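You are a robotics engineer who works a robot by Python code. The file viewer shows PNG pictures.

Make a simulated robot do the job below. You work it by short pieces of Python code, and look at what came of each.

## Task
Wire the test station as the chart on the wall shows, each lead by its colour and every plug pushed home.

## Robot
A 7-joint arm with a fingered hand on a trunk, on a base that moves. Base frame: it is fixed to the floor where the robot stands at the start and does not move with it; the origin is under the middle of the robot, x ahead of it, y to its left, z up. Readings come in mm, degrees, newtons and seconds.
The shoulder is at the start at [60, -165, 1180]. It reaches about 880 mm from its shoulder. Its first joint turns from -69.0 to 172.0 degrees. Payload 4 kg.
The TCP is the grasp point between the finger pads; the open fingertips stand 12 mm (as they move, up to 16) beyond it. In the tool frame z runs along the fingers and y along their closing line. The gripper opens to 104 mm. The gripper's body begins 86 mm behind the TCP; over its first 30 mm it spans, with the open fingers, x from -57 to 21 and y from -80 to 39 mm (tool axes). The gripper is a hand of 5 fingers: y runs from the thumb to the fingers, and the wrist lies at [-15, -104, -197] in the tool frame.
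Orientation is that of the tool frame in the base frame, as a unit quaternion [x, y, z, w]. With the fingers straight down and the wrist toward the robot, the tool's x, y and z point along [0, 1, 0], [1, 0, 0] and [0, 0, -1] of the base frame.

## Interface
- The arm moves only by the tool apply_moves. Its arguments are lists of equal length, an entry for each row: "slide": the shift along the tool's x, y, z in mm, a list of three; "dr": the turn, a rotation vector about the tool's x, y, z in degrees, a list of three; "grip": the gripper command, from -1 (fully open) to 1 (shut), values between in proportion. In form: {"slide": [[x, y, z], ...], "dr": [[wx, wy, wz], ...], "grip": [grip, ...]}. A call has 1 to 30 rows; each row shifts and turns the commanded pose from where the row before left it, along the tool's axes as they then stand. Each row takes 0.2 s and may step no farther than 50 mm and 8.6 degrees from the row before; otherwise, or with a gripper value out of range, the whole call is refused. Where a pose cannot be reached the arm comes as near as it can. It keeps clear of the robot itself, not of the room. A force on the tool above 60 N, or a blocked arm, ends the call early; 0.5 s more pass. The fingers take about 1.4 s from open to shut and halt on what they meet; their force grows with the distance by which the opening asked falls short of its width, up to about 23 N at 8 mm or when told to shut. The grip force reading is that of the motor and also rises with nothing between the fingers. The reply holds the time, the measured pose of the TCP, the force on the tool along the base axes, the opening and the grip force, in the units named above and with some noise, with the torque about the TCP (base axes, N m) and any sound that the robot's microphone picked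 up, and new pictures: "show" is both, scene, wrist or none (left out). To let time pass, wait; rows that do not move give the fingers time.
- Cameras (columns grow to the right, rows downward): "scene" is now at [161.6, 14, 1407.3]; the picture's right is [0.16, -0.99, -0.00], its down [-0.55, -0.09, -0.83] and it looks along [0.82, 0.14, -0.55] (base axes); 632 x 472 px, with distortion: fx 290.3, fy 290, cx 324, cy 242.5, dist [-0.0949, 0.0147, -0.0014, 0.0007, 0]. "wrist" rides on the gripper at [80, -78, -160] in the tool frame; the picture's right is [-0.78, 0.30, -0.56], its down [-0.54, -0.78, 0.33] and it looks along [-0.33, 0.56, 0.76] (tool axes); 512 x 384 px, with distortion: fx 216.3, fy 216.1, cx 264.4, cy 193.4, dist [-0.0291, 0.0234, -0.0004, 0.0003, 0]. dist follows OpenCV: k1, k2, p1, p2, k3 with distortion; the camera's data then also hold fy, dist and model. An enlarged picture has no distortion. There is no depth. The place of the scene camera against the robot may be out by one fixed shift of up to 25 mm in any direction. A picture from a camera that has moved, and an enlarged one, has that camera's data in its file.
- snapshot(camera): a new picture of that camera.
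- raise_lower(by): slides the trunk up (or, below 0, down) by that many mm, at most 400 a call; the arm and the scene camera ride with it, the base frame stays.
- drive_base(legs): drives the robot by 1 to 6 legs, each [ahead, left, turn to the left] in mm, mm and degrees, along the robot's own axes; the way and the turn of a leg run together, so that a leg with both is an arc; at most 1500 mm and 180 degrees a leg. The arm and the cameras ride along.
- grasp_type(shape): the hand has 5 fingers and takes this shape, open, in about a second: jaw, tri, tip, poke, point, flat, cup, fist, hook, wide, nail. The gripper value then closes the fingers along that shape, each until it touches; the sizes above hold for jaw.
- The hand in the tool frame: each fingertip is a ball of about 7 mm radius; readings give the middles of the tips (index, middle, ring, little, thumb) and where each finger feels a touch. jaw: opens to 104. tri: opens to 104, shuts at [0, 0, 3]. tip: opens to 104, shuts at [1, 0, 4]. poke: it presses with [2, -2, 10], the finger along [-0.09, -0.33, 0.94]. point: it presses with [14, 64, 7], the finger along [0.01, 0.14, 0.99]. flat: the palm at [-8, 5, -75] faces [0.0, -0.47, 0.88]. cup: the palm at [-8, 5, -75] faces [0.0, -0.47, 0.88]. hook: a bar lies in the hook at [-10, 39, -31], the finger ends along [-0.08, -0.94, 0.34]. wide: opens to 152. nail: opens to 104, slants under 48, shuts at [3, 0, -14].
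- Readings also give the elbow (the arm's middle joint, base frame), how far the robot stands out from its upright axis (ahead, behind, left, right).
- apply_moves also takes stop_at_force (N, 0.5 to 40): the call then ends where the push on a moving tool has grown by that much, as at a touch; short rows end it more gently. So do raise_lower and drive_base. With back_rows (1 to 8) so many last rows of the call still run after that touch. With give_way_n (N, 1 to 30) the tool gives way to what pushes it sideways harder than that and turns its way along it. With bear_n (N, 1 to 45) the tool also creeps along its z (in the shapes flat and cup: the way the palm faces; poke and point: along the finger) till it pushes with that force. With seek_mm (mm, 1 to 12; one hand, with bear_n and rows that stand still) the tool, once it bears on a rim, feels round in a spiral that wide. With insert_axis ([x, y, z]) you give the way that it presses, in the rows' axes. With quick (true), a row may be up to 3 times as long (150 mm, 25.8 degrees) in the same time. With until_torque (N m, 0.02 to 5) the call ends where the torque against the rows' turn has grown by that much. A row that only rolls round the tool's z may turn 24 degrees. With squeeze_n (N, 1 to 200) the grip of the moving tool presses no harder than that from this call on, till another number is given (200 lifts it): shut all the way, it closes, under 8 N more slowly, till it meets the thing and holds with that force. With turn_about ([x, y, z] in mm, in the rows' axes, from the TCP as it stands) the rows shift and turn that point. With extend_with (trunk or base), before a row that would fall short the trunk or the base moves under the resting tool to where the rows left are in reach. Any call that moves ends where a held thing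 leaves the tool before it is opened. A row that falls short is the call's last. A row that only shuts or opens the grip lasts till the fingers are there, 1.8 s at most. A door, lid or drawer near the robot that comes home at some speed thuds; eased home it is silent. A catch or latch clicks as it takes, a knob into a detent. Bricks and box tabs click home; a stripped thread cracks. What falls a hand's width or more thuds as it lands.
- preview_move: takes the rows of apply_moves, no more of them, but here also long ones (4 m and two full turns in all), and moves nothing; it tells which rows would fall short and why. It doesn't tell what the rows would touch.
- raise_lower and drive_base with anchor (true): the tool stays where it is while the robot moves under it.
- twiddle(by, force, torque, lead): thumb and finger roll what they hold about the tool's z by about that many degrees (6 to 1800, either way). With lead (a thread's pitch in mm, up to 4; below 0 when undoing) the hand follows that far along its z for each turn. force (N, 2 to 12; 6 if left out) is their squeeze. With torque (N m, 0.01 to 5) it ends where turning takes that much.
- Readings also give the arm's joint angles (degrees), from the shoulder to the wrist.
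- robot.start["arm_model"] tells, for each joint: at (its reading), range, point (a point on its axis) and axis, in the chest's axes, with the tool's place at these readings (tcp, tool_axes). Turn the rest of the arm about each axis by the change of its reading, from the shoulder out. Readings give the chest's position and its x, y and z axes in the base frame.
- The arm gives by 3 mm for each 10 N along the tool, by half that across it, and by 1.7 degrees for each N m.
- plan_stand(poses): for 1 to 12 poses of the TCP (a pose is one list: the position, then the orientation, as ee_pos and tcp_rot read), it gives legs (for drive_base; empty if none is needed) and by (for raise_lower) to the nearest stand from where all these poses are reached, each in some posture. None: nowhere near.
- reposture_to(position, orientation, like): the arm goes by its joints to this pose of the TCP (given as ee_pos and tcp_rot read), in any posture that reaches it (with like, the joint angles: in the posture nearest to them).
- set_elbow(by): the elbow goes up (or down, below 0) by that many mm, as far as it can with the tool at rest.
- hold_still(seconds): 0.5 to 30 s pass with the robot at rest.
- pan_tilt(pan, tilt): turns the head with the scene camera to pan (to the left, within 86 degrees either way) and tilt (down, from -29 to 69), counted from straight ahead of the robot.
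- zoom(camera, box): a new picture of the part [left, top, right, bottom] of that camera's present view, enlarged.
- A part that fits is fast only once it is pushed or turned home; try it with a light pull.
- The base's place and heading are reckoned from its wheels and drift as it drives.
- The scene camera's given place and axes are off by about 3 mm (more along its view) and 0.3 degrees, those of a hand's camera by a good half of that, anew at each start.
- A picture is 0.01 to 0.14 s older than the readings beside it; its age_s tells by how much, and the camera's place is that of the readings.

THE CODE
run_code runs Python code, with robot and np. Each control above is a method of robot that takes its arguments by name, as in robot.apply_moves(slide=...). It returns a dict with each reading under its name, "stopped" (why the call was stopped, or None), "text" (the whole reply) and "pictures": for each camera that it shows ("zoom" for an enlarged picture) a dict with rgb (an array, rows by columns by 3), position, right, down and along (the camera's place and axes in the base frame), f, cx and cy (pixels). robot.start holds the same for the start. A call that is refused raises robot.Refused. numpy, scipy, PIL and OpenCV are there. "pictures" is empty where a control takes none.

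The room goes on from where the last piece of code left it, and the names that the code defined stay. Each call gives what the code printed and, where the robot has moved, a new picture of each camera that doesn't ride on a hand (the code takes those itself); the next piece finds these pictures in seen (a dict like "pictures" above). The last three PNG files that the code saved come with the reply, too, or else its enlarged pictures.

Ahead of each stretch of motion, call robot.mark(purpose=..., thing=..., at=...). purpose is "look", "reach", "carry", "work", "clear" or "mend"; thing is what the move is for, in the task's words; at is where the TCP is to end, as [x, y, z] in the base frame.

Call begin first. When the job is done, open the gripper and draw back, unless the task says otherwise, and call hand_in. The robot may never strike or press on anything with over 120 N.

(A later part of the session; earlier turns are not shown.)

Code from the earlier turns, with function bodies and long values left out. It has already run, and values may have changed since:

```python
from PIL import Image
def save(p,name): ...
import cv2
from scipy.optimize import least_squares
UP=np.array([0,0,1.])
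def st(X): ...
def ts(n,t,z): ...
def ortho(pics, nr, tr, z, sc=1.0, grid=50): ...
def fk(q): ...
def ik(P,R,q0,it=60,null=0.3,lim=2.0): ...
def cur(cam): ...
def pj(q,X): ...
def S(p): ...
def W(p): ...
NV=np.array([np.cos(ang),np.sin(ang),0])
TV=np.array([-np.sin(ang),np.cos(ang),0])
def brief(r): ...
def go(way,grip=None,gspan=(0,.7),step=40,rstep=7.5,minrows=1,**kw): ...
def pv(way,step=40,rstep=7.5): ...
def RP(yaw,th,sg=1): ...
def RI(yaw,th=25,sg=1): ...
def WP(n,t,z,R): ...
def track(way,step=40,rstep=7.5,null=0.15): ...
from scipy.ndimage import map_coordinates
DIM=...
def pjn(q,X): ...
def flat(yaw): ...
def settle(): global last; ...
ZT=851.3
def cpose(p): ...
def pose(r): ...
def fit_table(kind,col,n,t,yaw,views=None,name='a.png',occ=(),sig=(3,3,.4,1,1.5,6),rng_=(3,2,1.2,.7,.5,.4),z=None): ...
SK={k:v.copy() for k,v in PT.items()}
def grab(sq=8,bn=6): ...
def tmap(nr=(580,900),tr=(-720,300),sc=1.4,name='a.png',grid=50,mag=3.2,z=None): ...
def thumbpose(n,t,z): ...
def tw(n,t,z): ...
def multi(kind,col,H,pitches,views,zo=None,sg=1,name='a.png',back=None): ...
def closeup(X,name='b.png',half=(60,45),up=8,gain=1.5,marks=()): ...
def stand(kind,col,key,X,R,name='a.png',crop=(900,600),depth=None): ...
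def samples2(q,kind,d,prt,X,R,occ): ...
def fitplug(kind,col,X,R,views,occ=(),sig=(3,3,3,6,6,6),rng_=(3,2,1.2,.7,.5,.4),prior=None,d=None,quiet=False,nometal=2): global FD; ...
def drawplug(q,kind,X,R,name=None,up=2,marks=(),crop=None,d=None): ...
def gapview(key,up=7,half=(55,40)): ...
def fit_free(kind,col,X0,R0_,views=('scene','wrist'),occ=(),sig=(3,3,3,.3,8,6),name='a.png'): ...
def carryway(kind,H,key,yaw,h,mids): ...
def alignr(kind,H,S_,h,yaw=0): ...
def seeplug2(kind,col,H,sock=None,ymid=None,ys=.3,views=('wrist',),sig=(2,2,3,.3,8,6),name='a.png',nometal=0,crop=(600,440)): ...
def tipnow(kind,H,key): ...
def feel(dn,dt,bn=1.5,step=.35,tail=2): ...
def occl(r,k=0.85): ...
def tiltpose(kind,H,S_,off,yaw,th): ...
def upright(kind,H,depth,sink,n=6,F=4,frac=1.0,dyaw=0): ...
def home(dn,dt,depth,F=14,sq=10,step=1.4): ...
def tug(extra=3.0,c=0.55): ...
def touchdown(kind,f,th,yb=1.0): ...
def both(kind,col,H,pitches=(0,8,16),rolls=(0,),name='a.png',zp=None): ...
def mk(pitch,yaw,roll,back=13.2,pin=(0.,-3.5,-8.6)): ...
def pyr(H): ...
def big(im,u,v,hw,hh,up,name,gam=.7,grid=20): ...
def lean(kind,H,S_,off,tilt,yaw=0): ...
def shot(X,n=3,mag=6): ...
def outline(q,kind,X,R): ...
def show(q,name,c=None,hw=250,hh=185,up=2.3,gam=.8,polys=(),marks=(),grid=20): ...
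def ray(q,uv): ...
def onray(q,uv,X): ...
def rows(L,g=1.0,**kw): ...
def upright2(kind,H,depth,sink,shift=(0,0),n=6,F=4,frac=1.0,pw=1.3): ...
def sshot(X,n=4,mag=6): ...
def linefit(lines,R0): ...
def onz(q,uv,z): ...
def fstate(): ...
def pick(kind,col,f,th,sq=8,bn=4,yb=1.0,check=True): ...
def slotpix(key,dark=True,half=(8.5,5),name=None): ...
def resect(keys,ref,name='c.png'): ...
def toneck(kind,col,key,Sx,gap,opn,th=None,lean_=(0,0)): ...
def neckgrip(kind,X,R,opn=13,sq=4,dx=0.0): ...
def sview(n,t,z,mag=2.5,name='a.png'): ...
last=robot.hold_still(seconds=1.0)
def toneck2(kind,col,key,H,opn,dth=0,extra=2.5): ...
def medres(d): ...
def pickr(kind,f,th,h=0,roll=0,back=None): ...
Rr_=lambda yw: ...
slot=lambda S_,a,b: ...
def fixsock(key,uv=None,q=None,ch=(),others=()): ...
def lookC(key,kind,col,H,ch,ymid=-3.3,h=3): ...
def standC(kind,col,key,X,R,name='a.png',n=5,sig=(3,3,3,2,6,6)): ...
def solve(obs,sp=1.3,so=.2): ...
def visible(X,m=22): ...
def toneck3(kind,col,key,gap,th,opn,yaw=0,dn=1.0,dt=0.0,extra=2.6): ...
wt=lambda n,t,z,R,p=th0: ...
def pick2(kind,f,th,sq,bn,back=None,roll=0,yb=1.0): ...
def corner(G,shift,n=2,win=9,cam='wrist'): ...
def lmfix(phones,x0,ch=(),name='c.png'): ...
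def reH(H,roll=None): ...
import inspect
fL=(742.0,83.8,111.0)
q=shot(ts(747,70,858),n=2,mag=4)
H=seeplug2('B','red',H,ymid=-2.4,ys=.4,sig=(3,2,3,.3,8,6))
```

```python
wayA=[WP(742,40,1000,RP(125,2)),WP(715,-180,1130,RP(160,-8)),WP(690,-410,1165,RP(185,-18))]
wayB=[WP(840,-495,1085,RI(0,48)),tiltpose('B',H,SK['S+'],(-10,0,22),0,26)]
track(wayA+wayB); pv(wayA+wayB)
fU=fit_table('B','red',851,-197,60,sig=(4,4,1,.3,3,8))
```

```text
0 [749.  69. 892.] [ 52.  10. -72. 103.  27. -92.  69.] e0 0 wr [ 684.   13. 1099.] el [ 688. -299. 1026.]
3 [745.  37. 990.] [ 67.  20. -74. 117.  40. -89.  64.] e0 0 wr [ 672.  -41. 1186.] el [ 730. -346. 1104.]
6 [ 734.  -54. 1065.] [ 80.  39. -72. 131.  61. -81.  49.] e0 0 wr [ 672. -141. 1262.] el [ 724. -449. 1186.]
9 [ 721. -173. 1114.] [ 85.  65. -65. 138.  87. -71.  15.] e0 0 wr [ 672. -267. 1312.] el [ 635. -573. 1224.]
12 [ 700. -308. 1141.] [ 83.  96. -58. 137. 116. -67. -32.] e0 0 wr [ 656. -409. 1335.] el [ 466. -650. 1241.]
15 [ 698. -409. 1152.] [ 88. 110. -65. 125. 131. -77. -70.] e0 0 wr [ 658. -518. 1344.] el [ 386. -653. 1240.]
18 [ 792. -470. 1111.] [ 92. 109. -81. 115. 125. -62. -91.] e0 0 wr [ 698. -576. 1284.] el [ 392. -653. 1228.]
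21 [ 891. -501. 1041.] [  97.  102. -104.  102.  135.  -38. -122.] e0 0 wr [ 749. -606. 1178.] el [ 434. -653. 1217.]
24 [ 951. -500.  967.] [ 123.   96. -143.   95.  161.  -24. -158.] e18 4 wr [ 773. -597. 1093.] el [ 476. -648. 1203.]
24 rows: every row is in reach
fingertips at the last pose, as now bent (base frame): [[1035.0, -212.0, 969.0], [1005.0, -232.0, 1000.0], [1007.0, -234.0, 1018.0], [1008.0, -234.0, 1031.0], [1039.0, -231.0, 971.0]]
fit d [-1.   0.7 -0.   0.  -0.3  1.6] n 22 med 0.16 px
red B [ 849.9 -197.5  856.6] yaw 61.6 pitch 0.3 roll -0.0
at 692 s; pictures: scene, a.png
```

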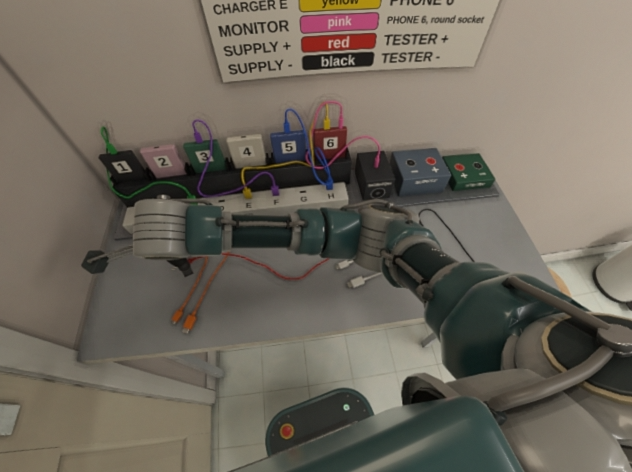

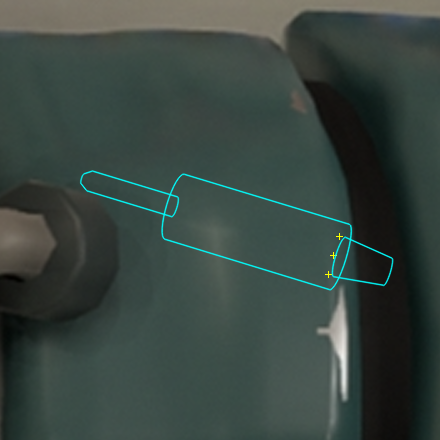

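```python
print([j['range'] for j in robot.start['arm_model']['joints']] if 'joints' in robot.start['arm_model'] else robot.start['arm_model'])
c=np.array(last['chest position']); Rc=np.array(last['chest axes']).T
print('shoulder',st(fk(np.array(last['joint angles'],float))[2][1]@Rc.T+c))
def sols(w,N=30,seed=0):
    rg=np.random.default_rng(seed); out=[]
    for i in range(N):
        q0=np.array([rg.uniform(20,110),rg.uniform(5,90),rg.uniform(-130,0),rg.uniform(40,120),rg.uniform(-120,120),rg.uniform(-80,80),rg.uniform(-120,120)])
        q,e,er=ik(Rc.T@(w[0]-c),Rc.T@w[1],q0,it=60,null=0.0)
        if e<1 and er<1:
            ps=fk(q)[2]@Rc.T+c; out.append((st(ps[3]).round(0),q.round(0)))
    out.sort(key=lambda o:(o[1][5]>0,o[0][2]))
    for o in out[::max(1,len(out)//10)]: print('  el',o[0],o[1])
for k,yw,th in [('S+',0,5),('S+',0,26),('T+',0,18),('T+',40,8),('T-',30,8)]:
    print(k,yw,th); sols(WP(*st(SK[k]+UP*30),RI(yw,th)))
```

```text
{'at': [89.4, 49.13, -45.47, 114.06, -107.15, 111.72, -127.9], 'range': [[-66.0, 170.0], [-23.0, 147.0], [-147.0, 147.0], [2.0, 144.0], [-164.0, 164.0], [-115.0, 115.0], [-172.0, 172.0]], 'point': [[57.2, -91.7, 0.3], [57.2, -161.7, 0.5], [123.9, -238.8, 0.2], [290.6, -409.4, 13.3], [330.6, -344.0, 84.1], [380.8, -183.9, 222.6], [414.0, -184.1, 178.8]], 'axis': [[0.0, -1.0, 0.0028], [-0.0081, -0.0028, -1.0], [0.6543, -0.7562, -0.0032], [-0.5245, -0.4569, 0.7184], [0.2307, 0.736, 0.6364], [-0.6284, 0.6121, -0.4801], [0.6048, -0.0037, -0.7963]], 'slides': [False, False, False, False, False, False, False], 'tcp': [486.0, -169.8, 25.7], 'tool_axes': [[0.0, 1.0, -0.0046], [1.0, 0.0, 0.0038], [0.0038, -0.0046, -1.0]]}
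shoulder [ 414.1 -313.6 1227.5]
S+ 0 5
  el [ 503. -425.  918.] [   9.   20.   45.   85.   88.  -73. -160.]
  el [ 446. -548.  982.] [  -9.   42.   22.   85.  124.  -45. -169.]
  el [ 510. -637. 1180.] [  16.   84.  -53.   85. -134.  -41.  124.]
  el [ 518. -636. 1190.] [  37.   85.  -77.   85. -129.  -43.  121.]
  el [ 479. -462.  928.] [  3.  26.  38.  85. -83.  64.  20.]
  el [ 444. -587. 1027.] [-13.  53.  13.  85. -35.  37.  -1.]
  el [ 450. -608. 1060.] [-16.  60.   7.  85. -17.  34. -13.]
  el [ 464. -626. 1102.] [-17.  68.  -2.  85.   6.  33. -30.]
  el [ 486. -636. 1144.] [-12.  77. -17.  85.  29.  36. -45.]
  el [ 489. -636. 1149.] [-10.  78. -20.  85.  32.  36. -47.]
  el [ 492. -637. 1154.] [ -8.  79. -23.  85.  34.  37. -49.]
  el [ 520. -635. 1191.] [ 40.  85. -81.  85.  51.  43. -59.]
  el [ 525. -634. 1198.] [ 57.  85. -99.  85.  54.  44. -60.]
  el [ 540. -630. 1214.] [  91.   83. -138.   85.   61.   48.  -64.]
S+ 0 26
  el [ 512. -471.  942.] [   9.   29.   38.   87.   78.  -76. -133.]
  el [ 470. -564. 1003.] [  -4.   48.   22.   87.  101.  -53. -133.]
  el [ 465. -602. 1053.] [ -10.   58.   14.   87.  117.  -42. -138.]
  el [ 516. -638. 1216.] [  85.   88. -117.   87. -161.  -28.  166.]
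  el [ 473. -554.  993.] [ -3.  45.  24.  87. -82.  56.  48.]
  el [ 483. -637. 1146.] [-15.  77.  -2.  87. -23.  28.  17.]
  el [ 501. -641. 1188.] [ -4.  85. -22.  87.   2.  27.  -1.]
  el [ 507. -640. 1201.] [ 15.  87. -43.  87.  10.  27.  -7.]
  el [ 512. -639. 1209.] [ 50.  88. -81.  87.  15.  27. -11.]
  el [ 513. -639. 1211.] [ 57.  88. -88.  87.  16.  28. -12.]
  el [ 515. -639. 1215.] [  81.   88. -113.   87.   19.   28.  -14.]
  el [ 521. -637. 1224.] [ 109.   86. -143.   87.   24.   29.  -18.]
  el [ 534. -632. 1243.] [-52.  98.  13.  87.  36.  31. -26.]
T+ 0 18
  el [ 528. -488.  958.] [  13.   32.   46.   67.   86.  -80. -156.]
  el [ 487. -547.  990.] [   1.   44.   30.   67.  109.  -65. -158.]
  el [ 524. -633. 1186.] [  40.   84.  -80.   67. -152.  -48.  152.]
  el [ 500. -525.  975.] [  5.  39.  36.  67. -80.  71.  23.]
  el [ 472. -605. 1061.] [ -8.  60.  10.  67. -37.  50.   9.]
  el [ 486. -629. 1121.] [-9. 72. -9. 67. -7. 45. -7.]
  el [ 495. -633. 1141.] [ -5.  77. -19.  67.   3.  45. -13.]
  el [ 500. -634. 1152.] [ -1.  79. -27.  67.   9.  45. -17.]
  el [ 524. -633. 1187.] [ 42.  84. -81.  67.  29.  48. -28.]
  el [ 527. -633. 1190.] [ 49.  84. -90.  67.  31.  48. -29.]
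  el [ 529. -632. 1193.] [ 54.  84. -96.  67.  32.  49. -29.]
  el [ 545. -627. 1210.] [  86.   82. -135.   67.   42.   51.  -34.]
T+ 40 8
T- 30 8
at 692 s; pictures: none, as the robot has not moved
```

```python
print(last['text'])
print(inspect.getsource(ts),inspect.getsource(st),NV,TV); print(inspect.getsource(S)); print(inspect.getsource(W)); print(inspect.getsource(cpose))
fs=cur('scene'); p=S(fs)
Image.fromarray(ortho([p],(-100,1100),(-1400,400),0,0.65,100)).save('a.png')
Image.fromarray(cv2.resize(np.asarray(fs['rgb']),None,fx=2,fy=2,interpolation=cv2.INTER_CUBIC)).save('b.png')
```

```text
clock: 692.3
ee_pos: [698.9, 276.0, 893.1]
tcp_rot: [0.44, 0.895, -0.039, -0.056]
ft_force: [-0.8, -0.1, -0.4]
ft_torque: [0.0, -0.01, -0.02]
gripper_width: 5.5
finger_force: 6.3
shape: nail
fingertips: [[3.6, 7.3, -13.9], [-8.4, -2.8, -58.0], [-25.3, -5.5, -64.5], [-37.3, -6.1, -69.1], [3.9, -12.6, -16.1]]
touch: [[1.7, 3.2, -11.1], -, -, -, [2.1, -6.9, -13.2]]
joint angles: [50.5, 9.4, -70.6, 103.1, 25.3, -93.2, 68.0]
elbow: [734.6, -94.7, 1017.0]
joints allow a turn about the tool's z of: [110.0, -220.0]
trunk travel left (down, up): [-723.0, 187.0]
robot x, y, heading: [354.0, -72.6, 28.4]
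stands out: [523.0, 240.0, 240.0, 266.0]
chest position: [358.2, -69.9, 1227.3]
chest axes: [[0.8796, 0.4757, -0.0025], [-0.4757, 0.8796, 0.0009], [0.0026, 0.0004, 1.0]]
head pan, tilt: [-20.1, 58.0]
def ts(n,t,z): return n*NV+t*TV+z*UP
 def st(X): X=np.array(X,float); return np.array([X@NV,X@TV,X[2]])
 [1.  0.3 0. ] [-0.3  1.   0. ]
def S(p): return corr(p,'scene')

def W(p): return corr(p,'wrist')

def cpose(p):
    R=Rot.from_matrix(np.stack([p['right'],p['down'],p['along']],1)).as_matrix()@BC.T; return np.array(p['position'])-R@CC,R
at 692 s; pictures: a.png, b.png
```

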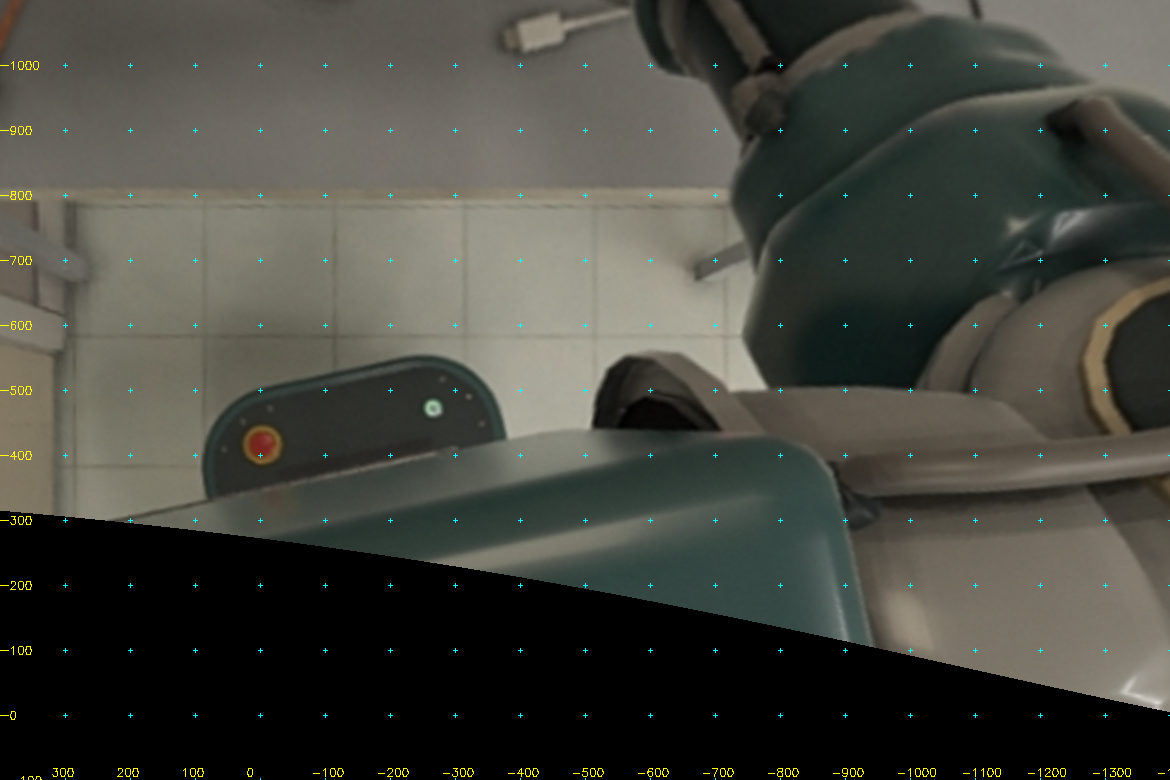

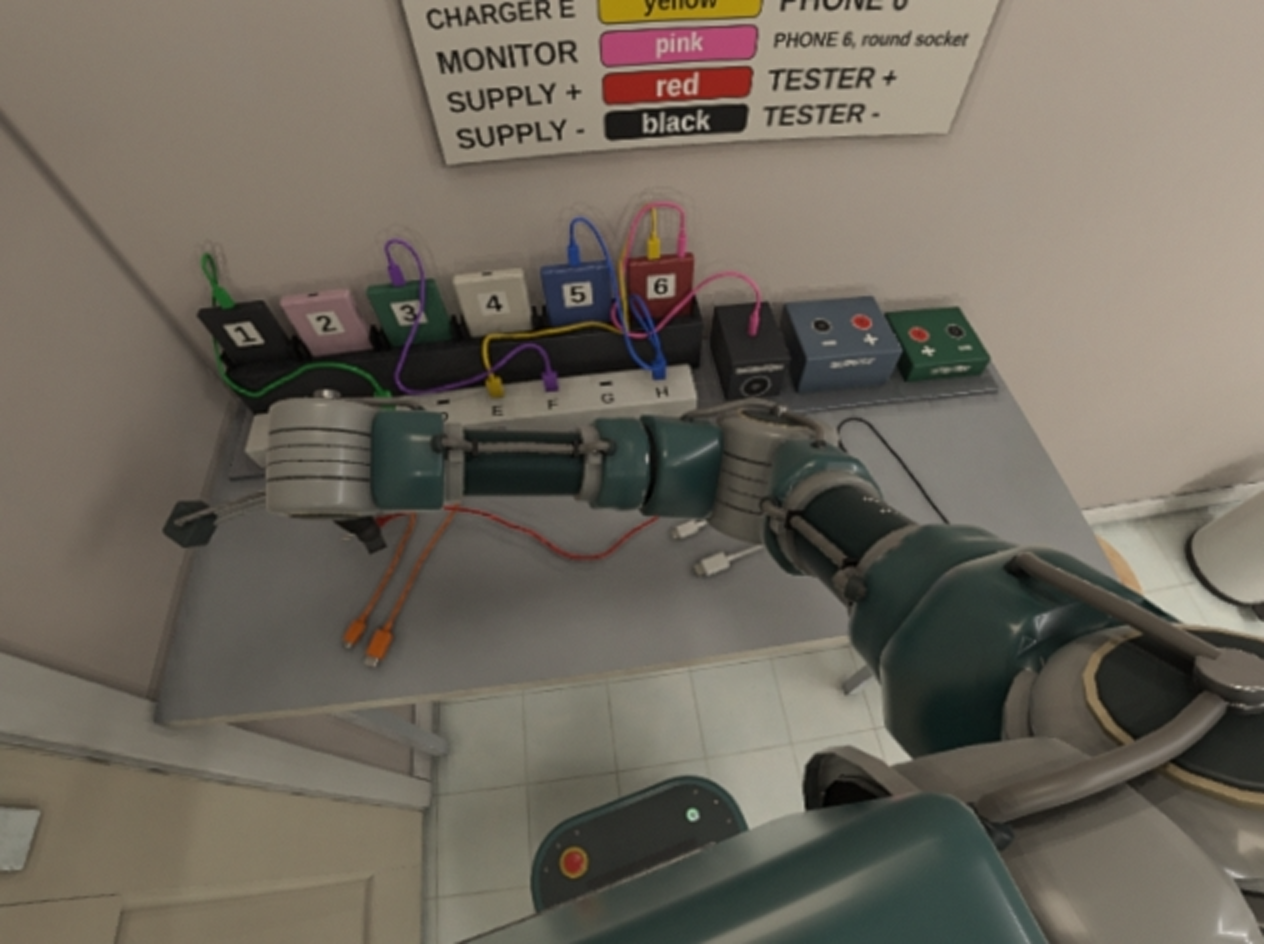

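```python
way=[WP(742,45,985,RP(122,2)),WP(715,-70,1080,RP(150,-8))]
track(way); pv(way)
go(way,step=30,rstep=6); fstate()
H=seeplug2('B','red',H,ymid=-2.4,ys=.4,sig=(3,2,3,.3,8,6)); print(pyr(H))
fs=cur('scene'); p=S(fs)
Image.fromarray(ortho([p],(-100,1100),(-1400,400),0,0.65,100)).save('b.png'); tmap(name='c.png')
```

```text
0 [749.  69. 892.] [ 52.  10. -72. 103.  27. -92.  69.] e0 0 wr [ 684.   13. 1099.] el [ 688. -299. 1026.]
3 [743.  34. 988.] [ 67.  20. -75. 118.  39. -90.  64.] e0 0 wr [ 667.  -42. 1185.] el [ 730. -346. 1104.]
6 [ 724.  -52. 1058.] [ 81.  37. -75. 132.  59. -81.  46.] e0 0 wr [ 659. -135. 1255.] el [ 727. -442. 1189.]
7 [ 720.  -70. 1066.] [ 83.  41. -75. 135.  63. -79.  42.] e0 0 wr [ 657. -155. 1263.] el [ 719. -463. 1202.]
7 rows: every row is in reach
fingertips at the last pose, as now bent (base frame): [[707.0, 143.0, 1080.0], [711.0, 130.0, 1125.0], [725.0, 125.0, 1134.0], [735.0, 121.0, 1141.0], [702.0, 123.0, 1082.0]]
t 694.4 tcp [ 718.7  -69.5 1065.9] F [-0.1 -0.9 -0.6] w 5.5 ff 6.3 q [65, 34, -56, 135, 57, -95, 35] stopped None
   | touch: [[1.9, 2.9, -10.7], -, -, -, [1.8, -6.9, -13.7]]
   | joints allow a turn about the tool's z of: [160.0, -220.0]
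   rows 8 err [-1.2  1.  -0.1] [ 0.1  0.4 -0. ]
[] touch [[1.9, 2.9, -10.7], [1.8, -6.9, -13.7]] tips [3.6, 7.3, -13.9] [3.9, -12.6, -16.1] w 5.5 ff 6.3
fit d [ 0.1  0.  -0.2 -0.   0.6 -0. ] n 116 med 0.54 px
in tool [14.9 -1.9 -8. ] at pinch [ 1.8 -2.4 -9.2] axis [57.   2.3  5.2] tip in tool [30.4 -1.3 -6.6] | tip [ 691.2  -54.9 1068.4] axis n,t deg [-47.2  29.9] 
[5.2 2.3 0. ]
at 695 s; pictures: scene, a.png, b.png, c.png
```

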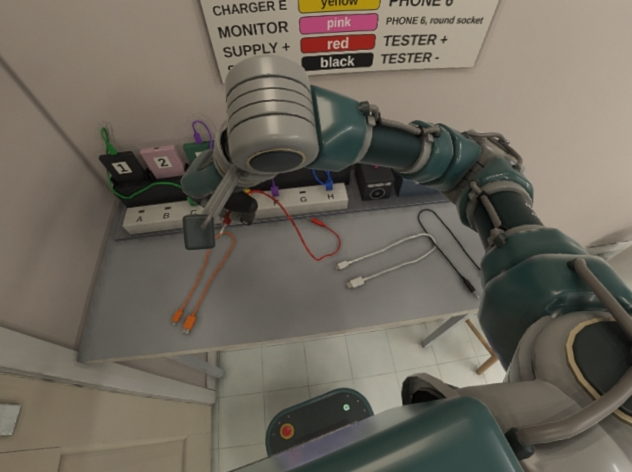

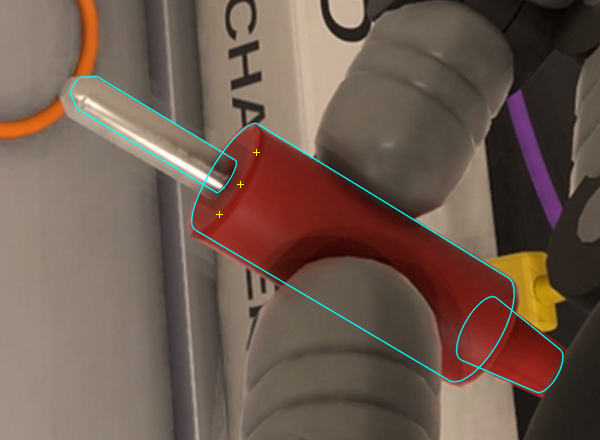

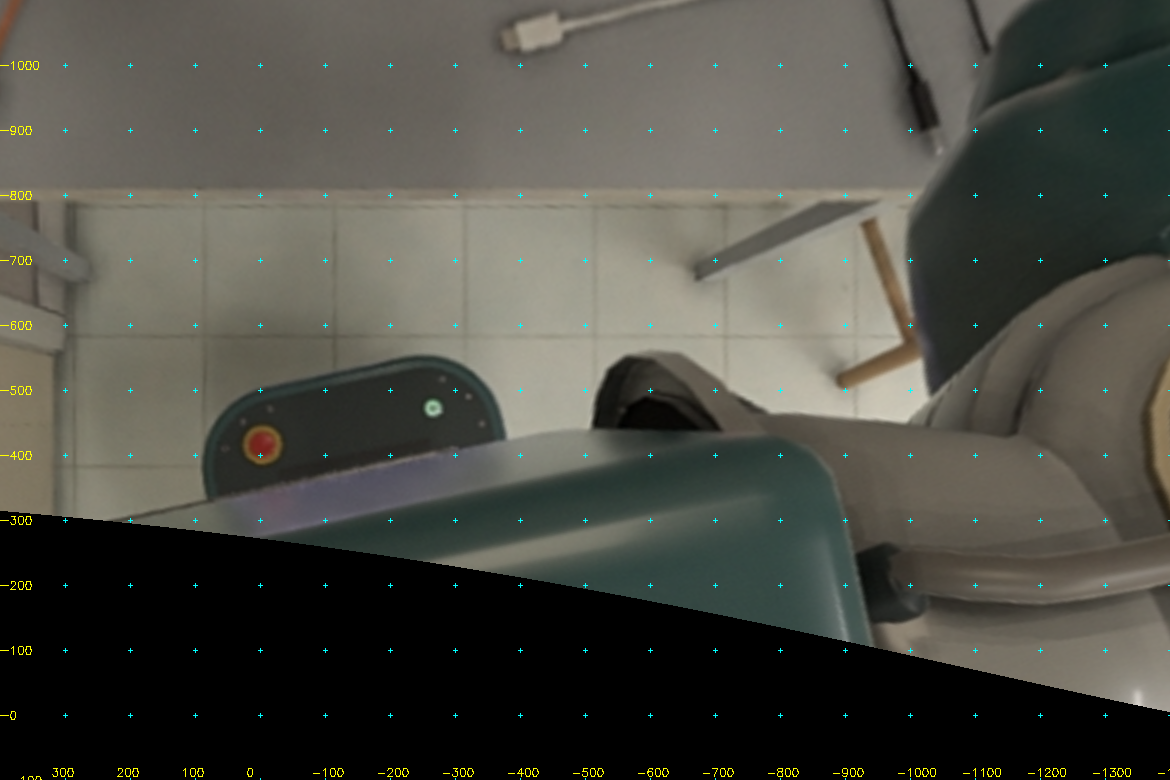

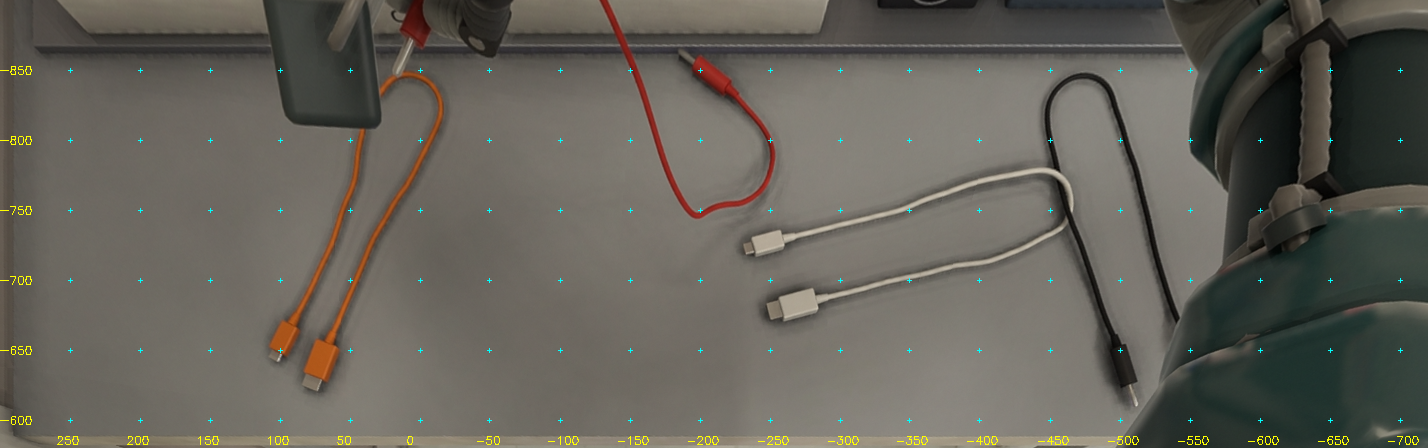

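```python
way=[WP(700,-85,1175,RP(160,-14))]
pv(way); go(way,step=30,rstep=6)
hd=np.radians(last['robot x, y, heading'][2]); d=ts(0,-320,0); leg=[float(d[0]*np.cos(hd)+d[1]*np.sin(hd)),float(-d[0]*np.sin(hd)+d[1]*np.cos(hd)),0.0]; print(leg)
last=robot.drive_base(legs=[leg]); brief(last); print(last['robot x, y, heading']); fstate()
H=seeplug2('B','red',H,ymid=-2.4,ys=.4,sig=(3,2,3,.3,8,6)); print(pyr(H))
tmap(name='c.png'); save(cur('wrist'),'b.png')
```

```text
3 rows: every row is in reach
fingertips at the last pose, as now bent (base frame): [[696.0, 124.0, 1175.0], [697.0, 113.0, 1221.0], [710.0, 110.0, 1232.0], [721.0, 108.0, 1240.0], [695.0, 104.0, 1177.0]]
t 695.8 tcp [ 705.8  -86.1 1161.6] F [-0.3  0.4 -0.9] w 5.4 ff 5.7 q [81, 34, -50, 134, 75, -98, 29] stopped None
   | touch: [[1.9, 3.0, -10.4], -, -, -, [1.7, -7.3, -12.4]]
   | joints allow a turn about the tool's z of: [160.0, -210.0]
   rows 4 err [-0.6 -1.4  0.1] [-0.1 -0.1 -0.1]
[-67.19968635810862, -312.86451085633195, 0.0]
t 698.9 tcp [ 707.5 -409.6 1161.2] F [ 0.4  1.  -0.3] w 5.4 ff 5.8 q [81, 34, -50, 134, 75, -98, 29] stopped None
   | touch: [[1.6, 3.1, -9.7], -, -, -, [1.6, -6.9, -13.5]]
[452.2, -379.7, 28.5]
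[] touch [[1.6, 3.1, -9.7], [1.6, -6.9, -13.5]] tips [3.6, 7.3, -13.9] [2.1, -12.5, -14.3] w 5.4 ff 5.8
fit d [-0.3  0.6  2.2  0.  -5.6  2.6] n 133 med 0.76 px
in tool [14.4 -1.4 -5.9] at pinch [ 1.6 -2.5 -8.4] axis [56.1  4.8 10.7] tip in tool [29.6 -0.  -3. ] | tip [ 679.8 -399.2 1156.9] axis n,t deg [-47.   22.3] 
[10.8  4.8  0.4]
at 699 s; pictures: scene, a.png, c.png, b.png
```

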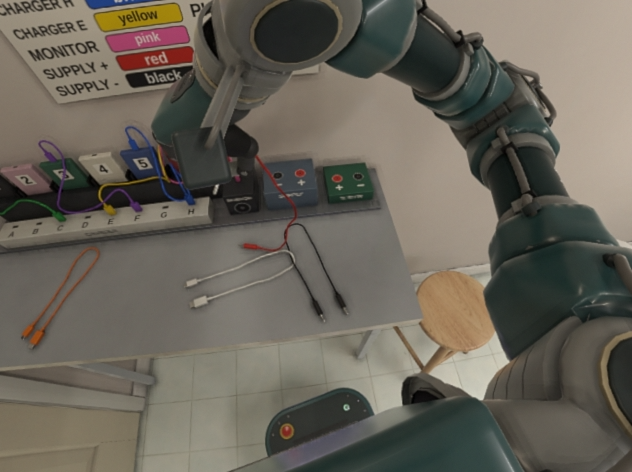

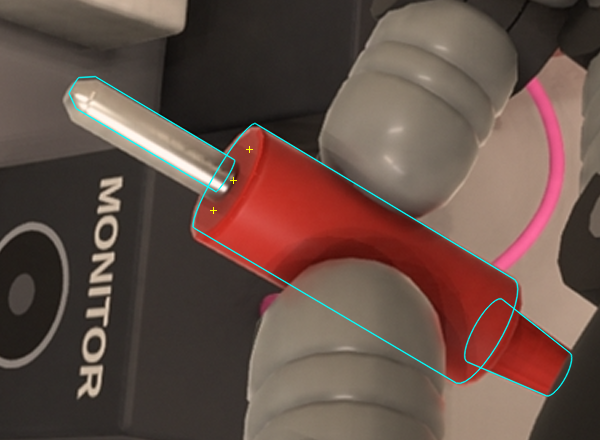

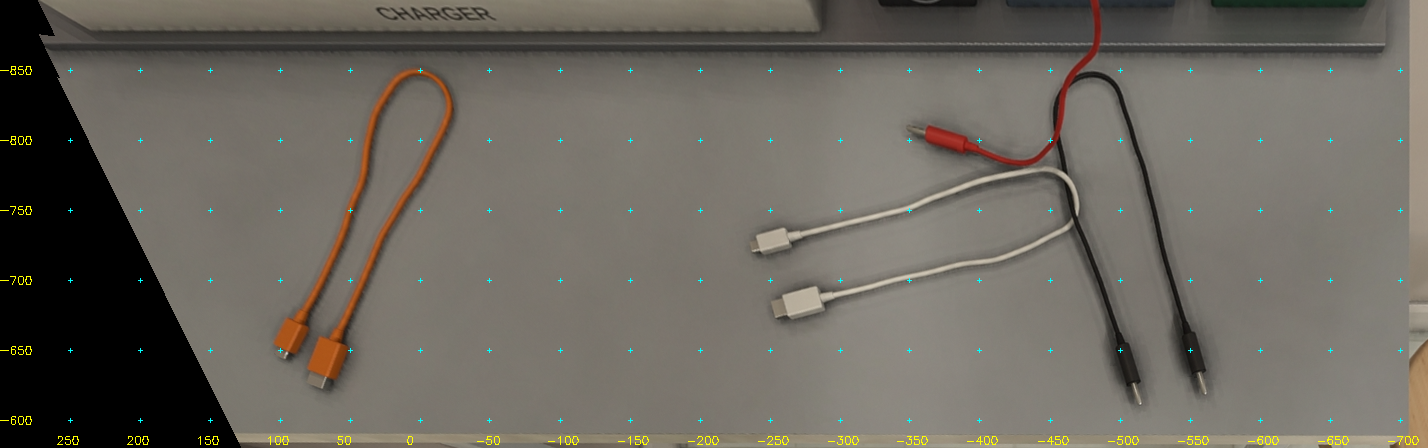

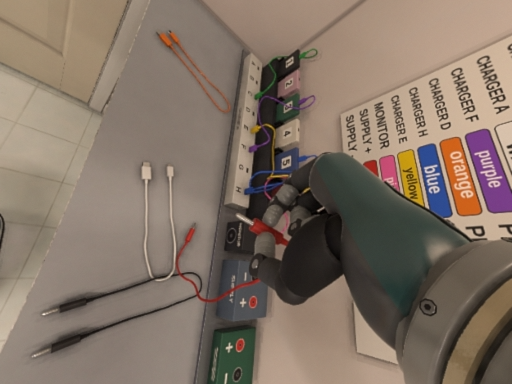

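```python
def ringpix(q,Xc,r=11.6):
    """centre of the white ring round a banana socket, by fitting a 3D circle on the plane z=Xc[2]"""
    im=np.asarray(q['rgb'],np.float32); g=cv2.GaussianBlur(im.min(2),(0,0),.8); X=Xc.copy(); an=np.linspace(0,2*np.pi,72,endpoint=False)
    for rg in (5,2.5,1.2,.8):
        rr=r+np.linspace(-rg,rg,41); pts=X[None,None,:]+rr[None,:,None]*(np.cos(an)[:,None,None]*NV+np.sin(an)[:,None,None]*TV)
        uv=pjn(q,pts.reshape(-1,3)); v=map_coordinates(g,[uv[:,1],uv[:,0]],order=1,mode='nearest').reshape(72,41)
        w=np.clip(v-np.percentile(v,60,axis=1,keepdims=True),0,None)**2; rm=(w*rr).sum(1)/(w.sum(1)+1e-9); wt=np.clip(np.ptp(v,axis=1)/30,0,1)
        f=least_squares(lambda x:wt*(x[0]*np.cos(an)+x[1]*np.sin(an)+x[2]-rm),[0,0,r],loss='cauchy',f_scale=.2); X=X+NV*f.x[0]+TV*f.x[1]; r=f.x[2] if rg<3 else r
    return pj(q,X),X,r,np.median(np.abs(f.fun))
SK0={k:SK[k].copy() for k in ('S-','S+','T+','T-')}; ims=[]
for k in SK0:
    qs=sshot(SK0[k]+ts(0,-3,0),n=2); us,Xs,r,e=ringpix(qs,SK0[k]+ts(0,-3,0)); print(k,'scene',st(Xs),'r %.2f e %.2f'%(r,e))
    if visible(SK0[k]):
        qw=shot(SK0[k],n=2); uw,Xw,r,e=ringpix(qw,Xs); print('   wrist',st(Xw),'r %.2f e %.2f'%(r,e))
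qa=sshot(ts(802,-372,857),n=5); qb=shot(ts(802,-372,857),n=5)
show(qa,'a.png',hw=110,hh=70,up=6,grid=10); show(qb,'b.png',hw=110,hh=90,up=5,grid=10)
q=shot(pose(last)[0]+pose(last)[1]@(H[0]-H[1][:,0]*3),n=5); show(q,'c.png',grid=20)
```

```text
S- scene [ 942.5 -453.3  920.6] r 11.52 e 0.03
   wrist [ 942.7 -461.7  920.6] r 12.74 e 0.03
S+ scene [ 942.8 -505.4  920.1] r 11.55 e 0.03
   wrist [ 939.3 -504.3  920.1] r 11.47 e 0.02
T+ scene [ 942.5 -593.3  890.4] r 11.50 e 0.03
   wrist [ 938.6 -591.6  890.4] r 11.41 e 0.02
T- scene [ 942.  -645.2  890.6] r 11.49 e 0.03
at 699 s; pictures: a.png, b.png, c.png
```

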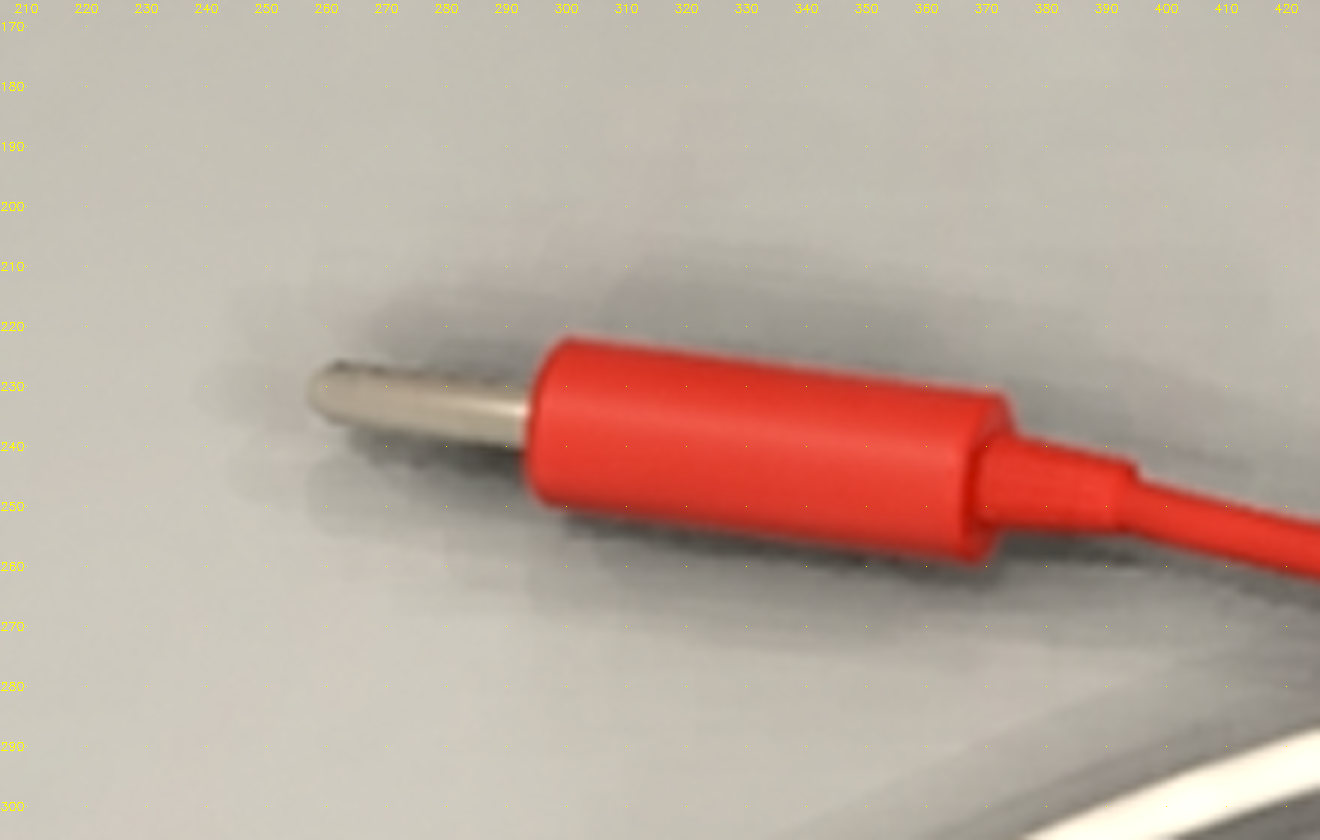

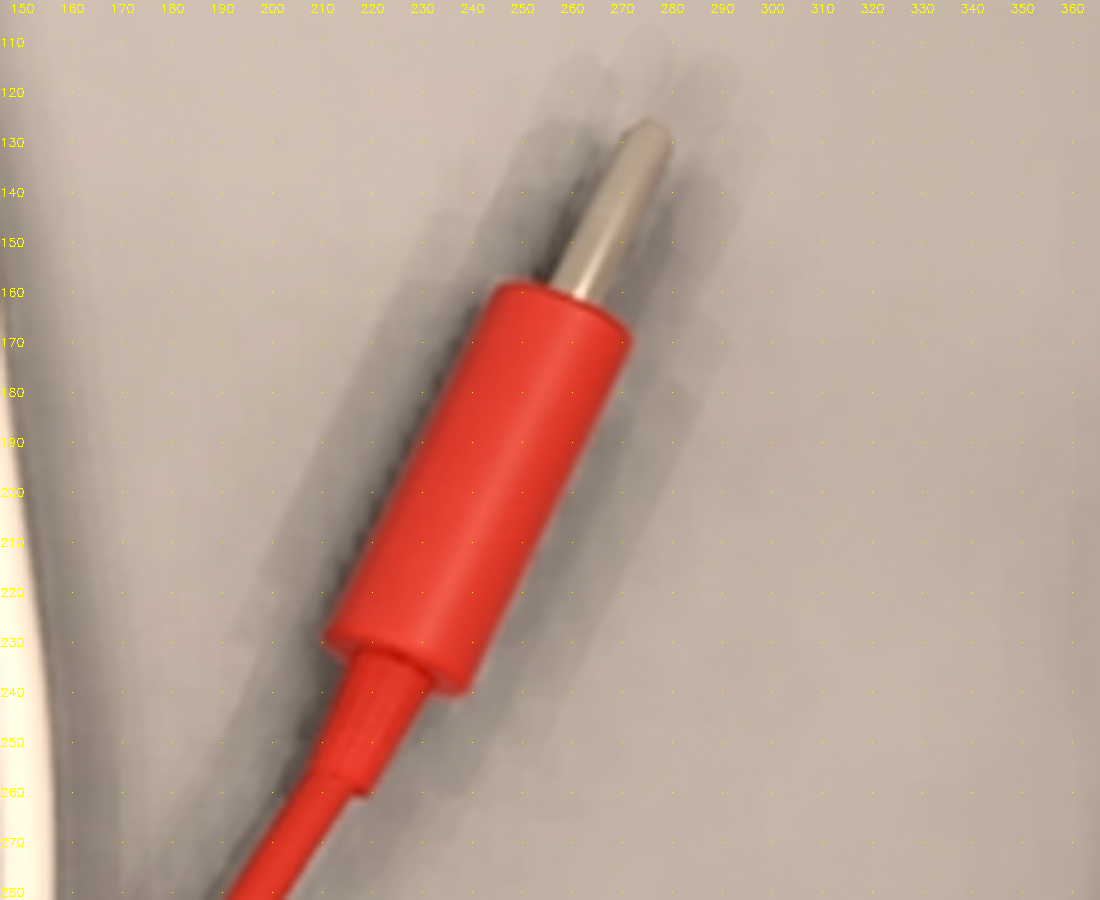

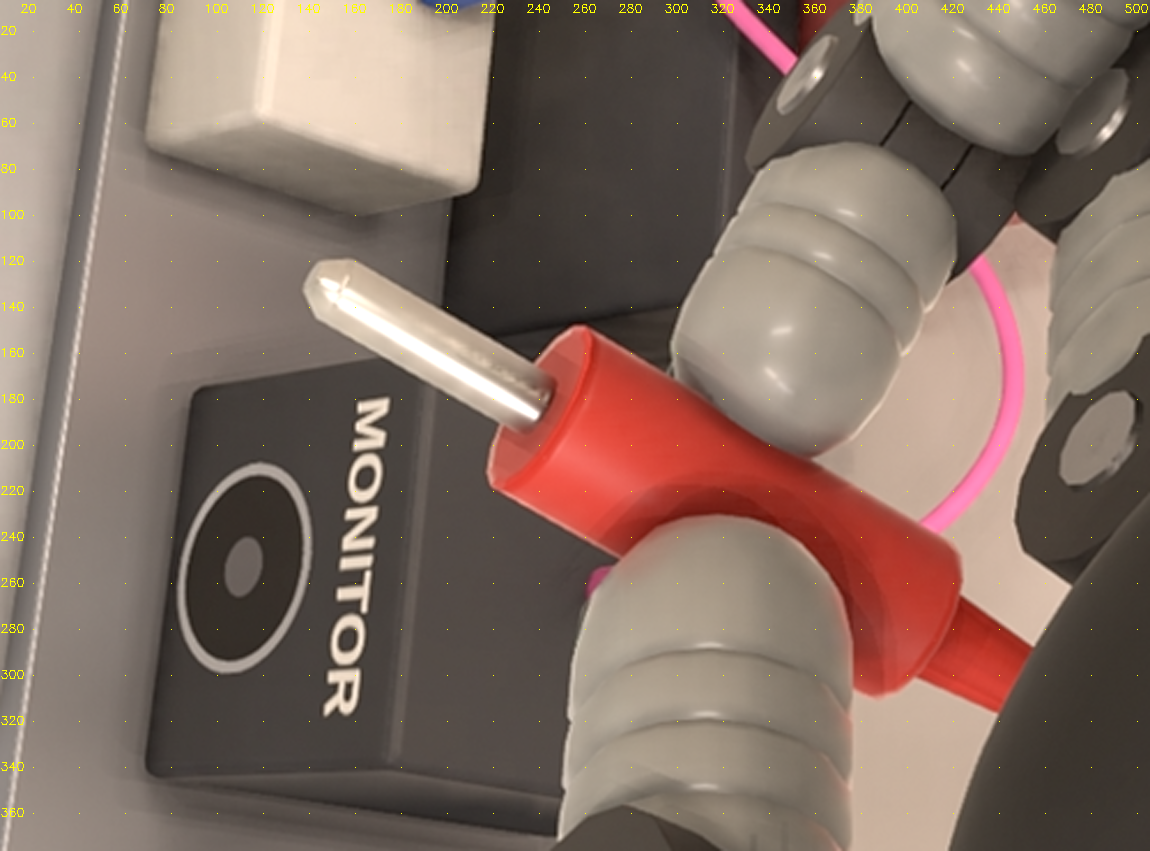

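```python
for k in SK0: SK[k]=SK0[k]+ts(0.9,-4.2,0)
pts=[onz(qa,u,v,856.6) if len(inspect.signature(onz).parameters)>3 else onz(qa,(u,v),856.6) for u,v in [(256.8,230.6),(297.6,236.0),(370.5,245.3)]]
print([np.linalg.norm(pts[i]-pts[i+1]) for i in (0,1)])
DIM['B'].update(w=3.95,h=3.95)
for Wd,Ld,ld in [(10.62,27.6,15.54),(10.8,27.6,15.8),(10.6,28,15.8),(11,28,16),(10.8,27.2,15.8)]:
    d=dict(DIM['B'],W=Wd,H=Wd,L=Ld,l=ld)
    X_,R_=fitplug('B','red',ts(805,-362,ZT+Wd/2),flat(77),[qa],(),sig=(3,3,.3,.3,1,6),d=d,nometal=0); print(Wd,Ld,ld,st(X_))
    P0,R0=pose(last); Hh=mk(4,0,0,back=12.5,pin=(2.4,-2.4,-11.5))
    X_,R_=fitplug('B','red',P0+R0@Hh[0],R0@Hh[1],[q],occl(last),sig=(3,2,3,.3,8,6),d=d,nometal=0); Hn=(R0.T@(X_-P0),R0.T@R_); print('    ',Hn[0],pyr(Hn),'tip',Hn[0]+Hn[1][:,0]*ld)
```

```text
[np.float64(15.921177245526225), np.float64(28.250749622662315)]
fit d [-1.8  1.4  0.  -0.  -1.  -3.4] n 168 med 0.24 px
10.62 27.6 15.54 [ 803.2 -363.4  856.6]
fit d [ 1.9 -2.4 -1.5 -0.  -0.1  0.5] n 129 med 0.28 px
     [ 16.9  -4.8 -12. ] [ 4.1  0.5 -0. ] tip [ 32.4  -4.7 -10.9]
fit d [-1.8  1.5 -0.  -0.  -0.7 -3.4] n 169 med 0.25 px
10.8 27.6 15.8 [ 803.2 -363.5  856.7]
fit d [ 1.4 -1.7 -0.1 -0.  -0.4  0.7] n 130 med 0.36 px
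     [ 16.3  -4.1 -10.7] [ 4.4  0.7 -0. ] tip [32.  -3.9 -9.5]
fit d [-1.7  1.4 -0.  -0.   0.1 -3.9] n 169 med 0.24 px
10.6 28 15.8 [ 803.3 -363.3  856.6]
fit d [ 1.4 -1.7 -0.2  0.   0.4  0.1] n 132 med 0.37 px
     [ 16.3  -4.1 -10.7] [3.6 0.1 0. ] tip [32.1 -4.1 -9.7]
fit d [-1.8  1.5 -0.1 -0.  -0.  -3.8] n 170 med 0.38 px
11 28 16 [ 803.2 -363.4  856.7]
fit d [ 0.6 -0.6  2.  -0.  -0.3  0.7] n 132 med 0.49 px
     [15.4 -3.  -8.6] [ 4.3  0.7 -0. ] tip [31.3 -2.9 -7.4]
fit d [-2.   1.5 -0.  -0.  -1.4 -3.1] n 169 med 0.26 px
10.8 27.2 15.8 [ 803.1 -363.7  856.7]
fit d [ 1.6 -2.1 -0.9 -0.  -0.7  0.9] n 129 med 0.43 px
     [ 16.6  -4.5 -11.4] [ 4.7  0.9 -0. ] tip [ 32.3  -4.2 -10.1]
at 699 s; pictures: none, as the robot has not moved
```

```python
DIM['B'].update(L=27.8,W=10.65,H=10.65,l=15.7)
H=seeplug2('B','red',(np.array([16.6,-4.4,-11.3]),mk(4,.3,0)[1]),ymid=-4.0,ys=1.0,sig=(2,2,2,.3,6,5)); print(pyr(H))
way=[WP(830,-470,1090,RI(-4,58)),tiltpose('B',H,SK['S+'],(-10,0,26),0,42)]
track(way+[tiltpose('B',H,SK['S+'],(0,0,-3),0,5)]); pv(way)
```

```text
fit d [-0.2  0.3  0.5 -0.  -0.1  0.1] n 132 med 0.32 px
in tool [ 16.3  -4.1 -10.8] at pinch [  1.6  -4.2 -11.8] axis [57.2  0.4  4.1] tip in tool [32.  -4.  -9.7] | tip [ 674.7 -401.8 1162.9] axis n,t deg [-51.  19.] 
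[4.1 0.4 0. ]
0 [ 707. -410. 1161.] [ 86.  38. -55. 134.  78. -92.  29.] e0 0 wr [ 641. -496. 1356.] el [ 732. -769. 1215.]
3 [ 782. -447. 1119.] [ 83.  52. -65. 132.  71. -74.   5.] e0 0 wr [ 696. -538. 1304.] el [ 689. -843. 1205.]
6 [ 869. -477. 1055.] [ 72.  59. -69. 123.  63. -55. -19.] e0 0 wr [ 762. -576. 1225.] el [ 657. -874. 1174.]
9 [ 955. -500.  973.] [ 61.  57. -72. 108.  53. -35. -34.] e0 0 wr [ 824. -603. 1122.] el [ 649. -871. 1135.]
12 [ 961. -502.  954.] [ 44.  56. -62. 110.  18. -27. -23.] e0 0 wr [ 792. -606. 1057.] el [ 619. -874. 1084.]
15 [ 957. -502.  948.] [ 20.  47. -42. 108. -20. -17. -17.] e0 0 wr [ 763. -606.  991.] el [ 560. -854. 1003.]
16 [ 955. -501.  948.] [ 16.  45. -38. 108. -25. -15. -17.] e0 0 wr [ 760. -606.  980.] el [ 547. -846.  988.]
9 rows: every row is in reach
fingertips at the last pose, as now bent (base frame): [[1050.0, -210.0, 972.0], [1029.0, -226.0, 1012.0], [1036.0, -227.0, 1027.0], [1040.0, -227.0, 1040.0], [1056.0, -229.0, 974.0]]
at 699 s; pictures: scene, a.png
```

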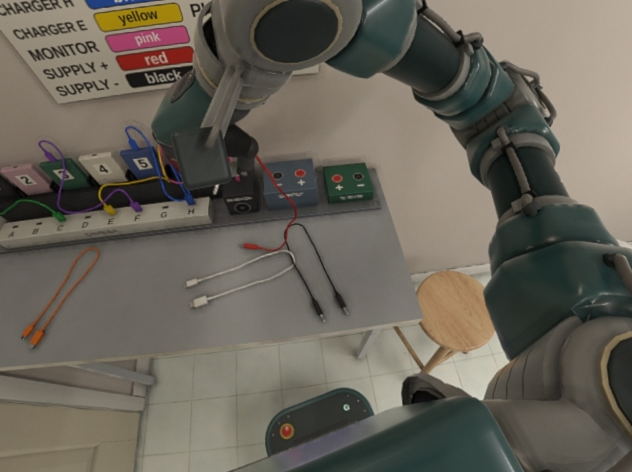

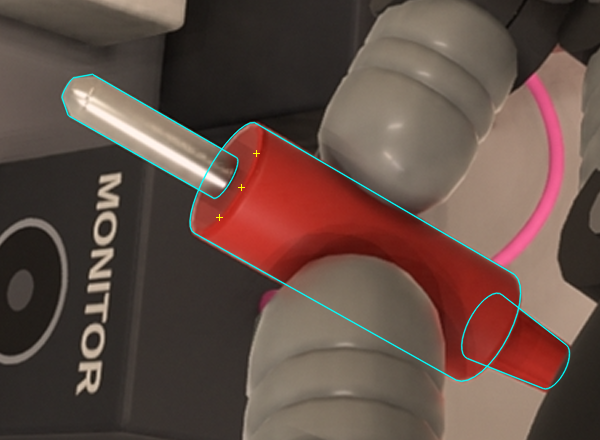

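```python
YW=10
way=[WP(830,-470,1090,RI(2,58)),tiltpose('B',H,SK['S+'],(-10,0,26),YW,42)]
pv(way); go(way,step=32,rstep=6); settle(); fstate()
H=seeplug2('B','red',H,sock=SK['S+'],ymid=-4.0,ys=1.0,sig=(2,2,2,.3,6,5)); print(pyr(H))
obs={}
for k in ('S-','S+','T+'):
    if visible(SK[k],30):
        qw=shot(SK[k],n=3); uw,Xw,r,e=ringpix(qw,SK[k]); obs[k]=(qw,uw,Xw,r); print(k,st(Xw-SK[k]),'r %.2f e %.2f'%(r,e))
show(obs['S+'][0],'b.png',marks=[SK['S+'],obs['S+'][2]]); save(cur('wrist'),'c.png')
```

```text
9 rows: every row is in reach
fingertips at the last pose, as now bent (base frame): [[1047.0, -208.0, 972.0], [1029.0, -228.0, 1012.0], [1036.0, -227.0, 1028.0], [1040.0, -226.0, 1040.0], [1057.0, -225.0, 974.0]]
t 702.0 tcp [ 961.5 -499.4  964.4] F [-0.7  0.3 -0.3] w 5.4 ff 6.3 q [46, 54, -52, 103, 70, -38, -66] stopped None
   | touch: [[1.1, 3.0, -10.0], -, -, -, [2.6, -6.7, -13.3]]
   | joints allow a turn about the tool's z of: [100.0, -210.0]
   rows 11 err [ 1.3 -2.8  1. ] [-0.1 -0.1 -0.1]
['mean force: [-0.12, 0.17, -0.55]'] touch [[1.5, 3.2, -9.9], [1.7, -7.5, -12.8]] tips [3.6, 7.3, -13.9] [2.1, -12.5, -14.3] w 5.4 ff 6.0
fit d [ 0.  -0.6 -0.9  0.   1.8 -1.8] n 125 med 0.26 px
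in tool [ 16.4  -4.7 -11.7] at pinch [  1.6  -4.3 -12.3] axis [57.2 -1.4  2.3] tip in tool [ 32.1  -5.1 -11. ] | tip [ 934.  -508.9  947.8] axis n,t deg [-35.8  -7.7] ('tip-socket', array([-8.8, -3.4, 27.7]))
[ 2.3 -1.4  0. ]
S- [ 1.7 -1.4  0. ] r 11.46 e 0.03
S+ [ 2.  -0.3  0. ] r 11.48 e 0.04
T+ [ 1.6 -0.6  0. ] r 11.46 e 0.03
at 702 s; pictures: scene, a.png, b.png, c.png
```

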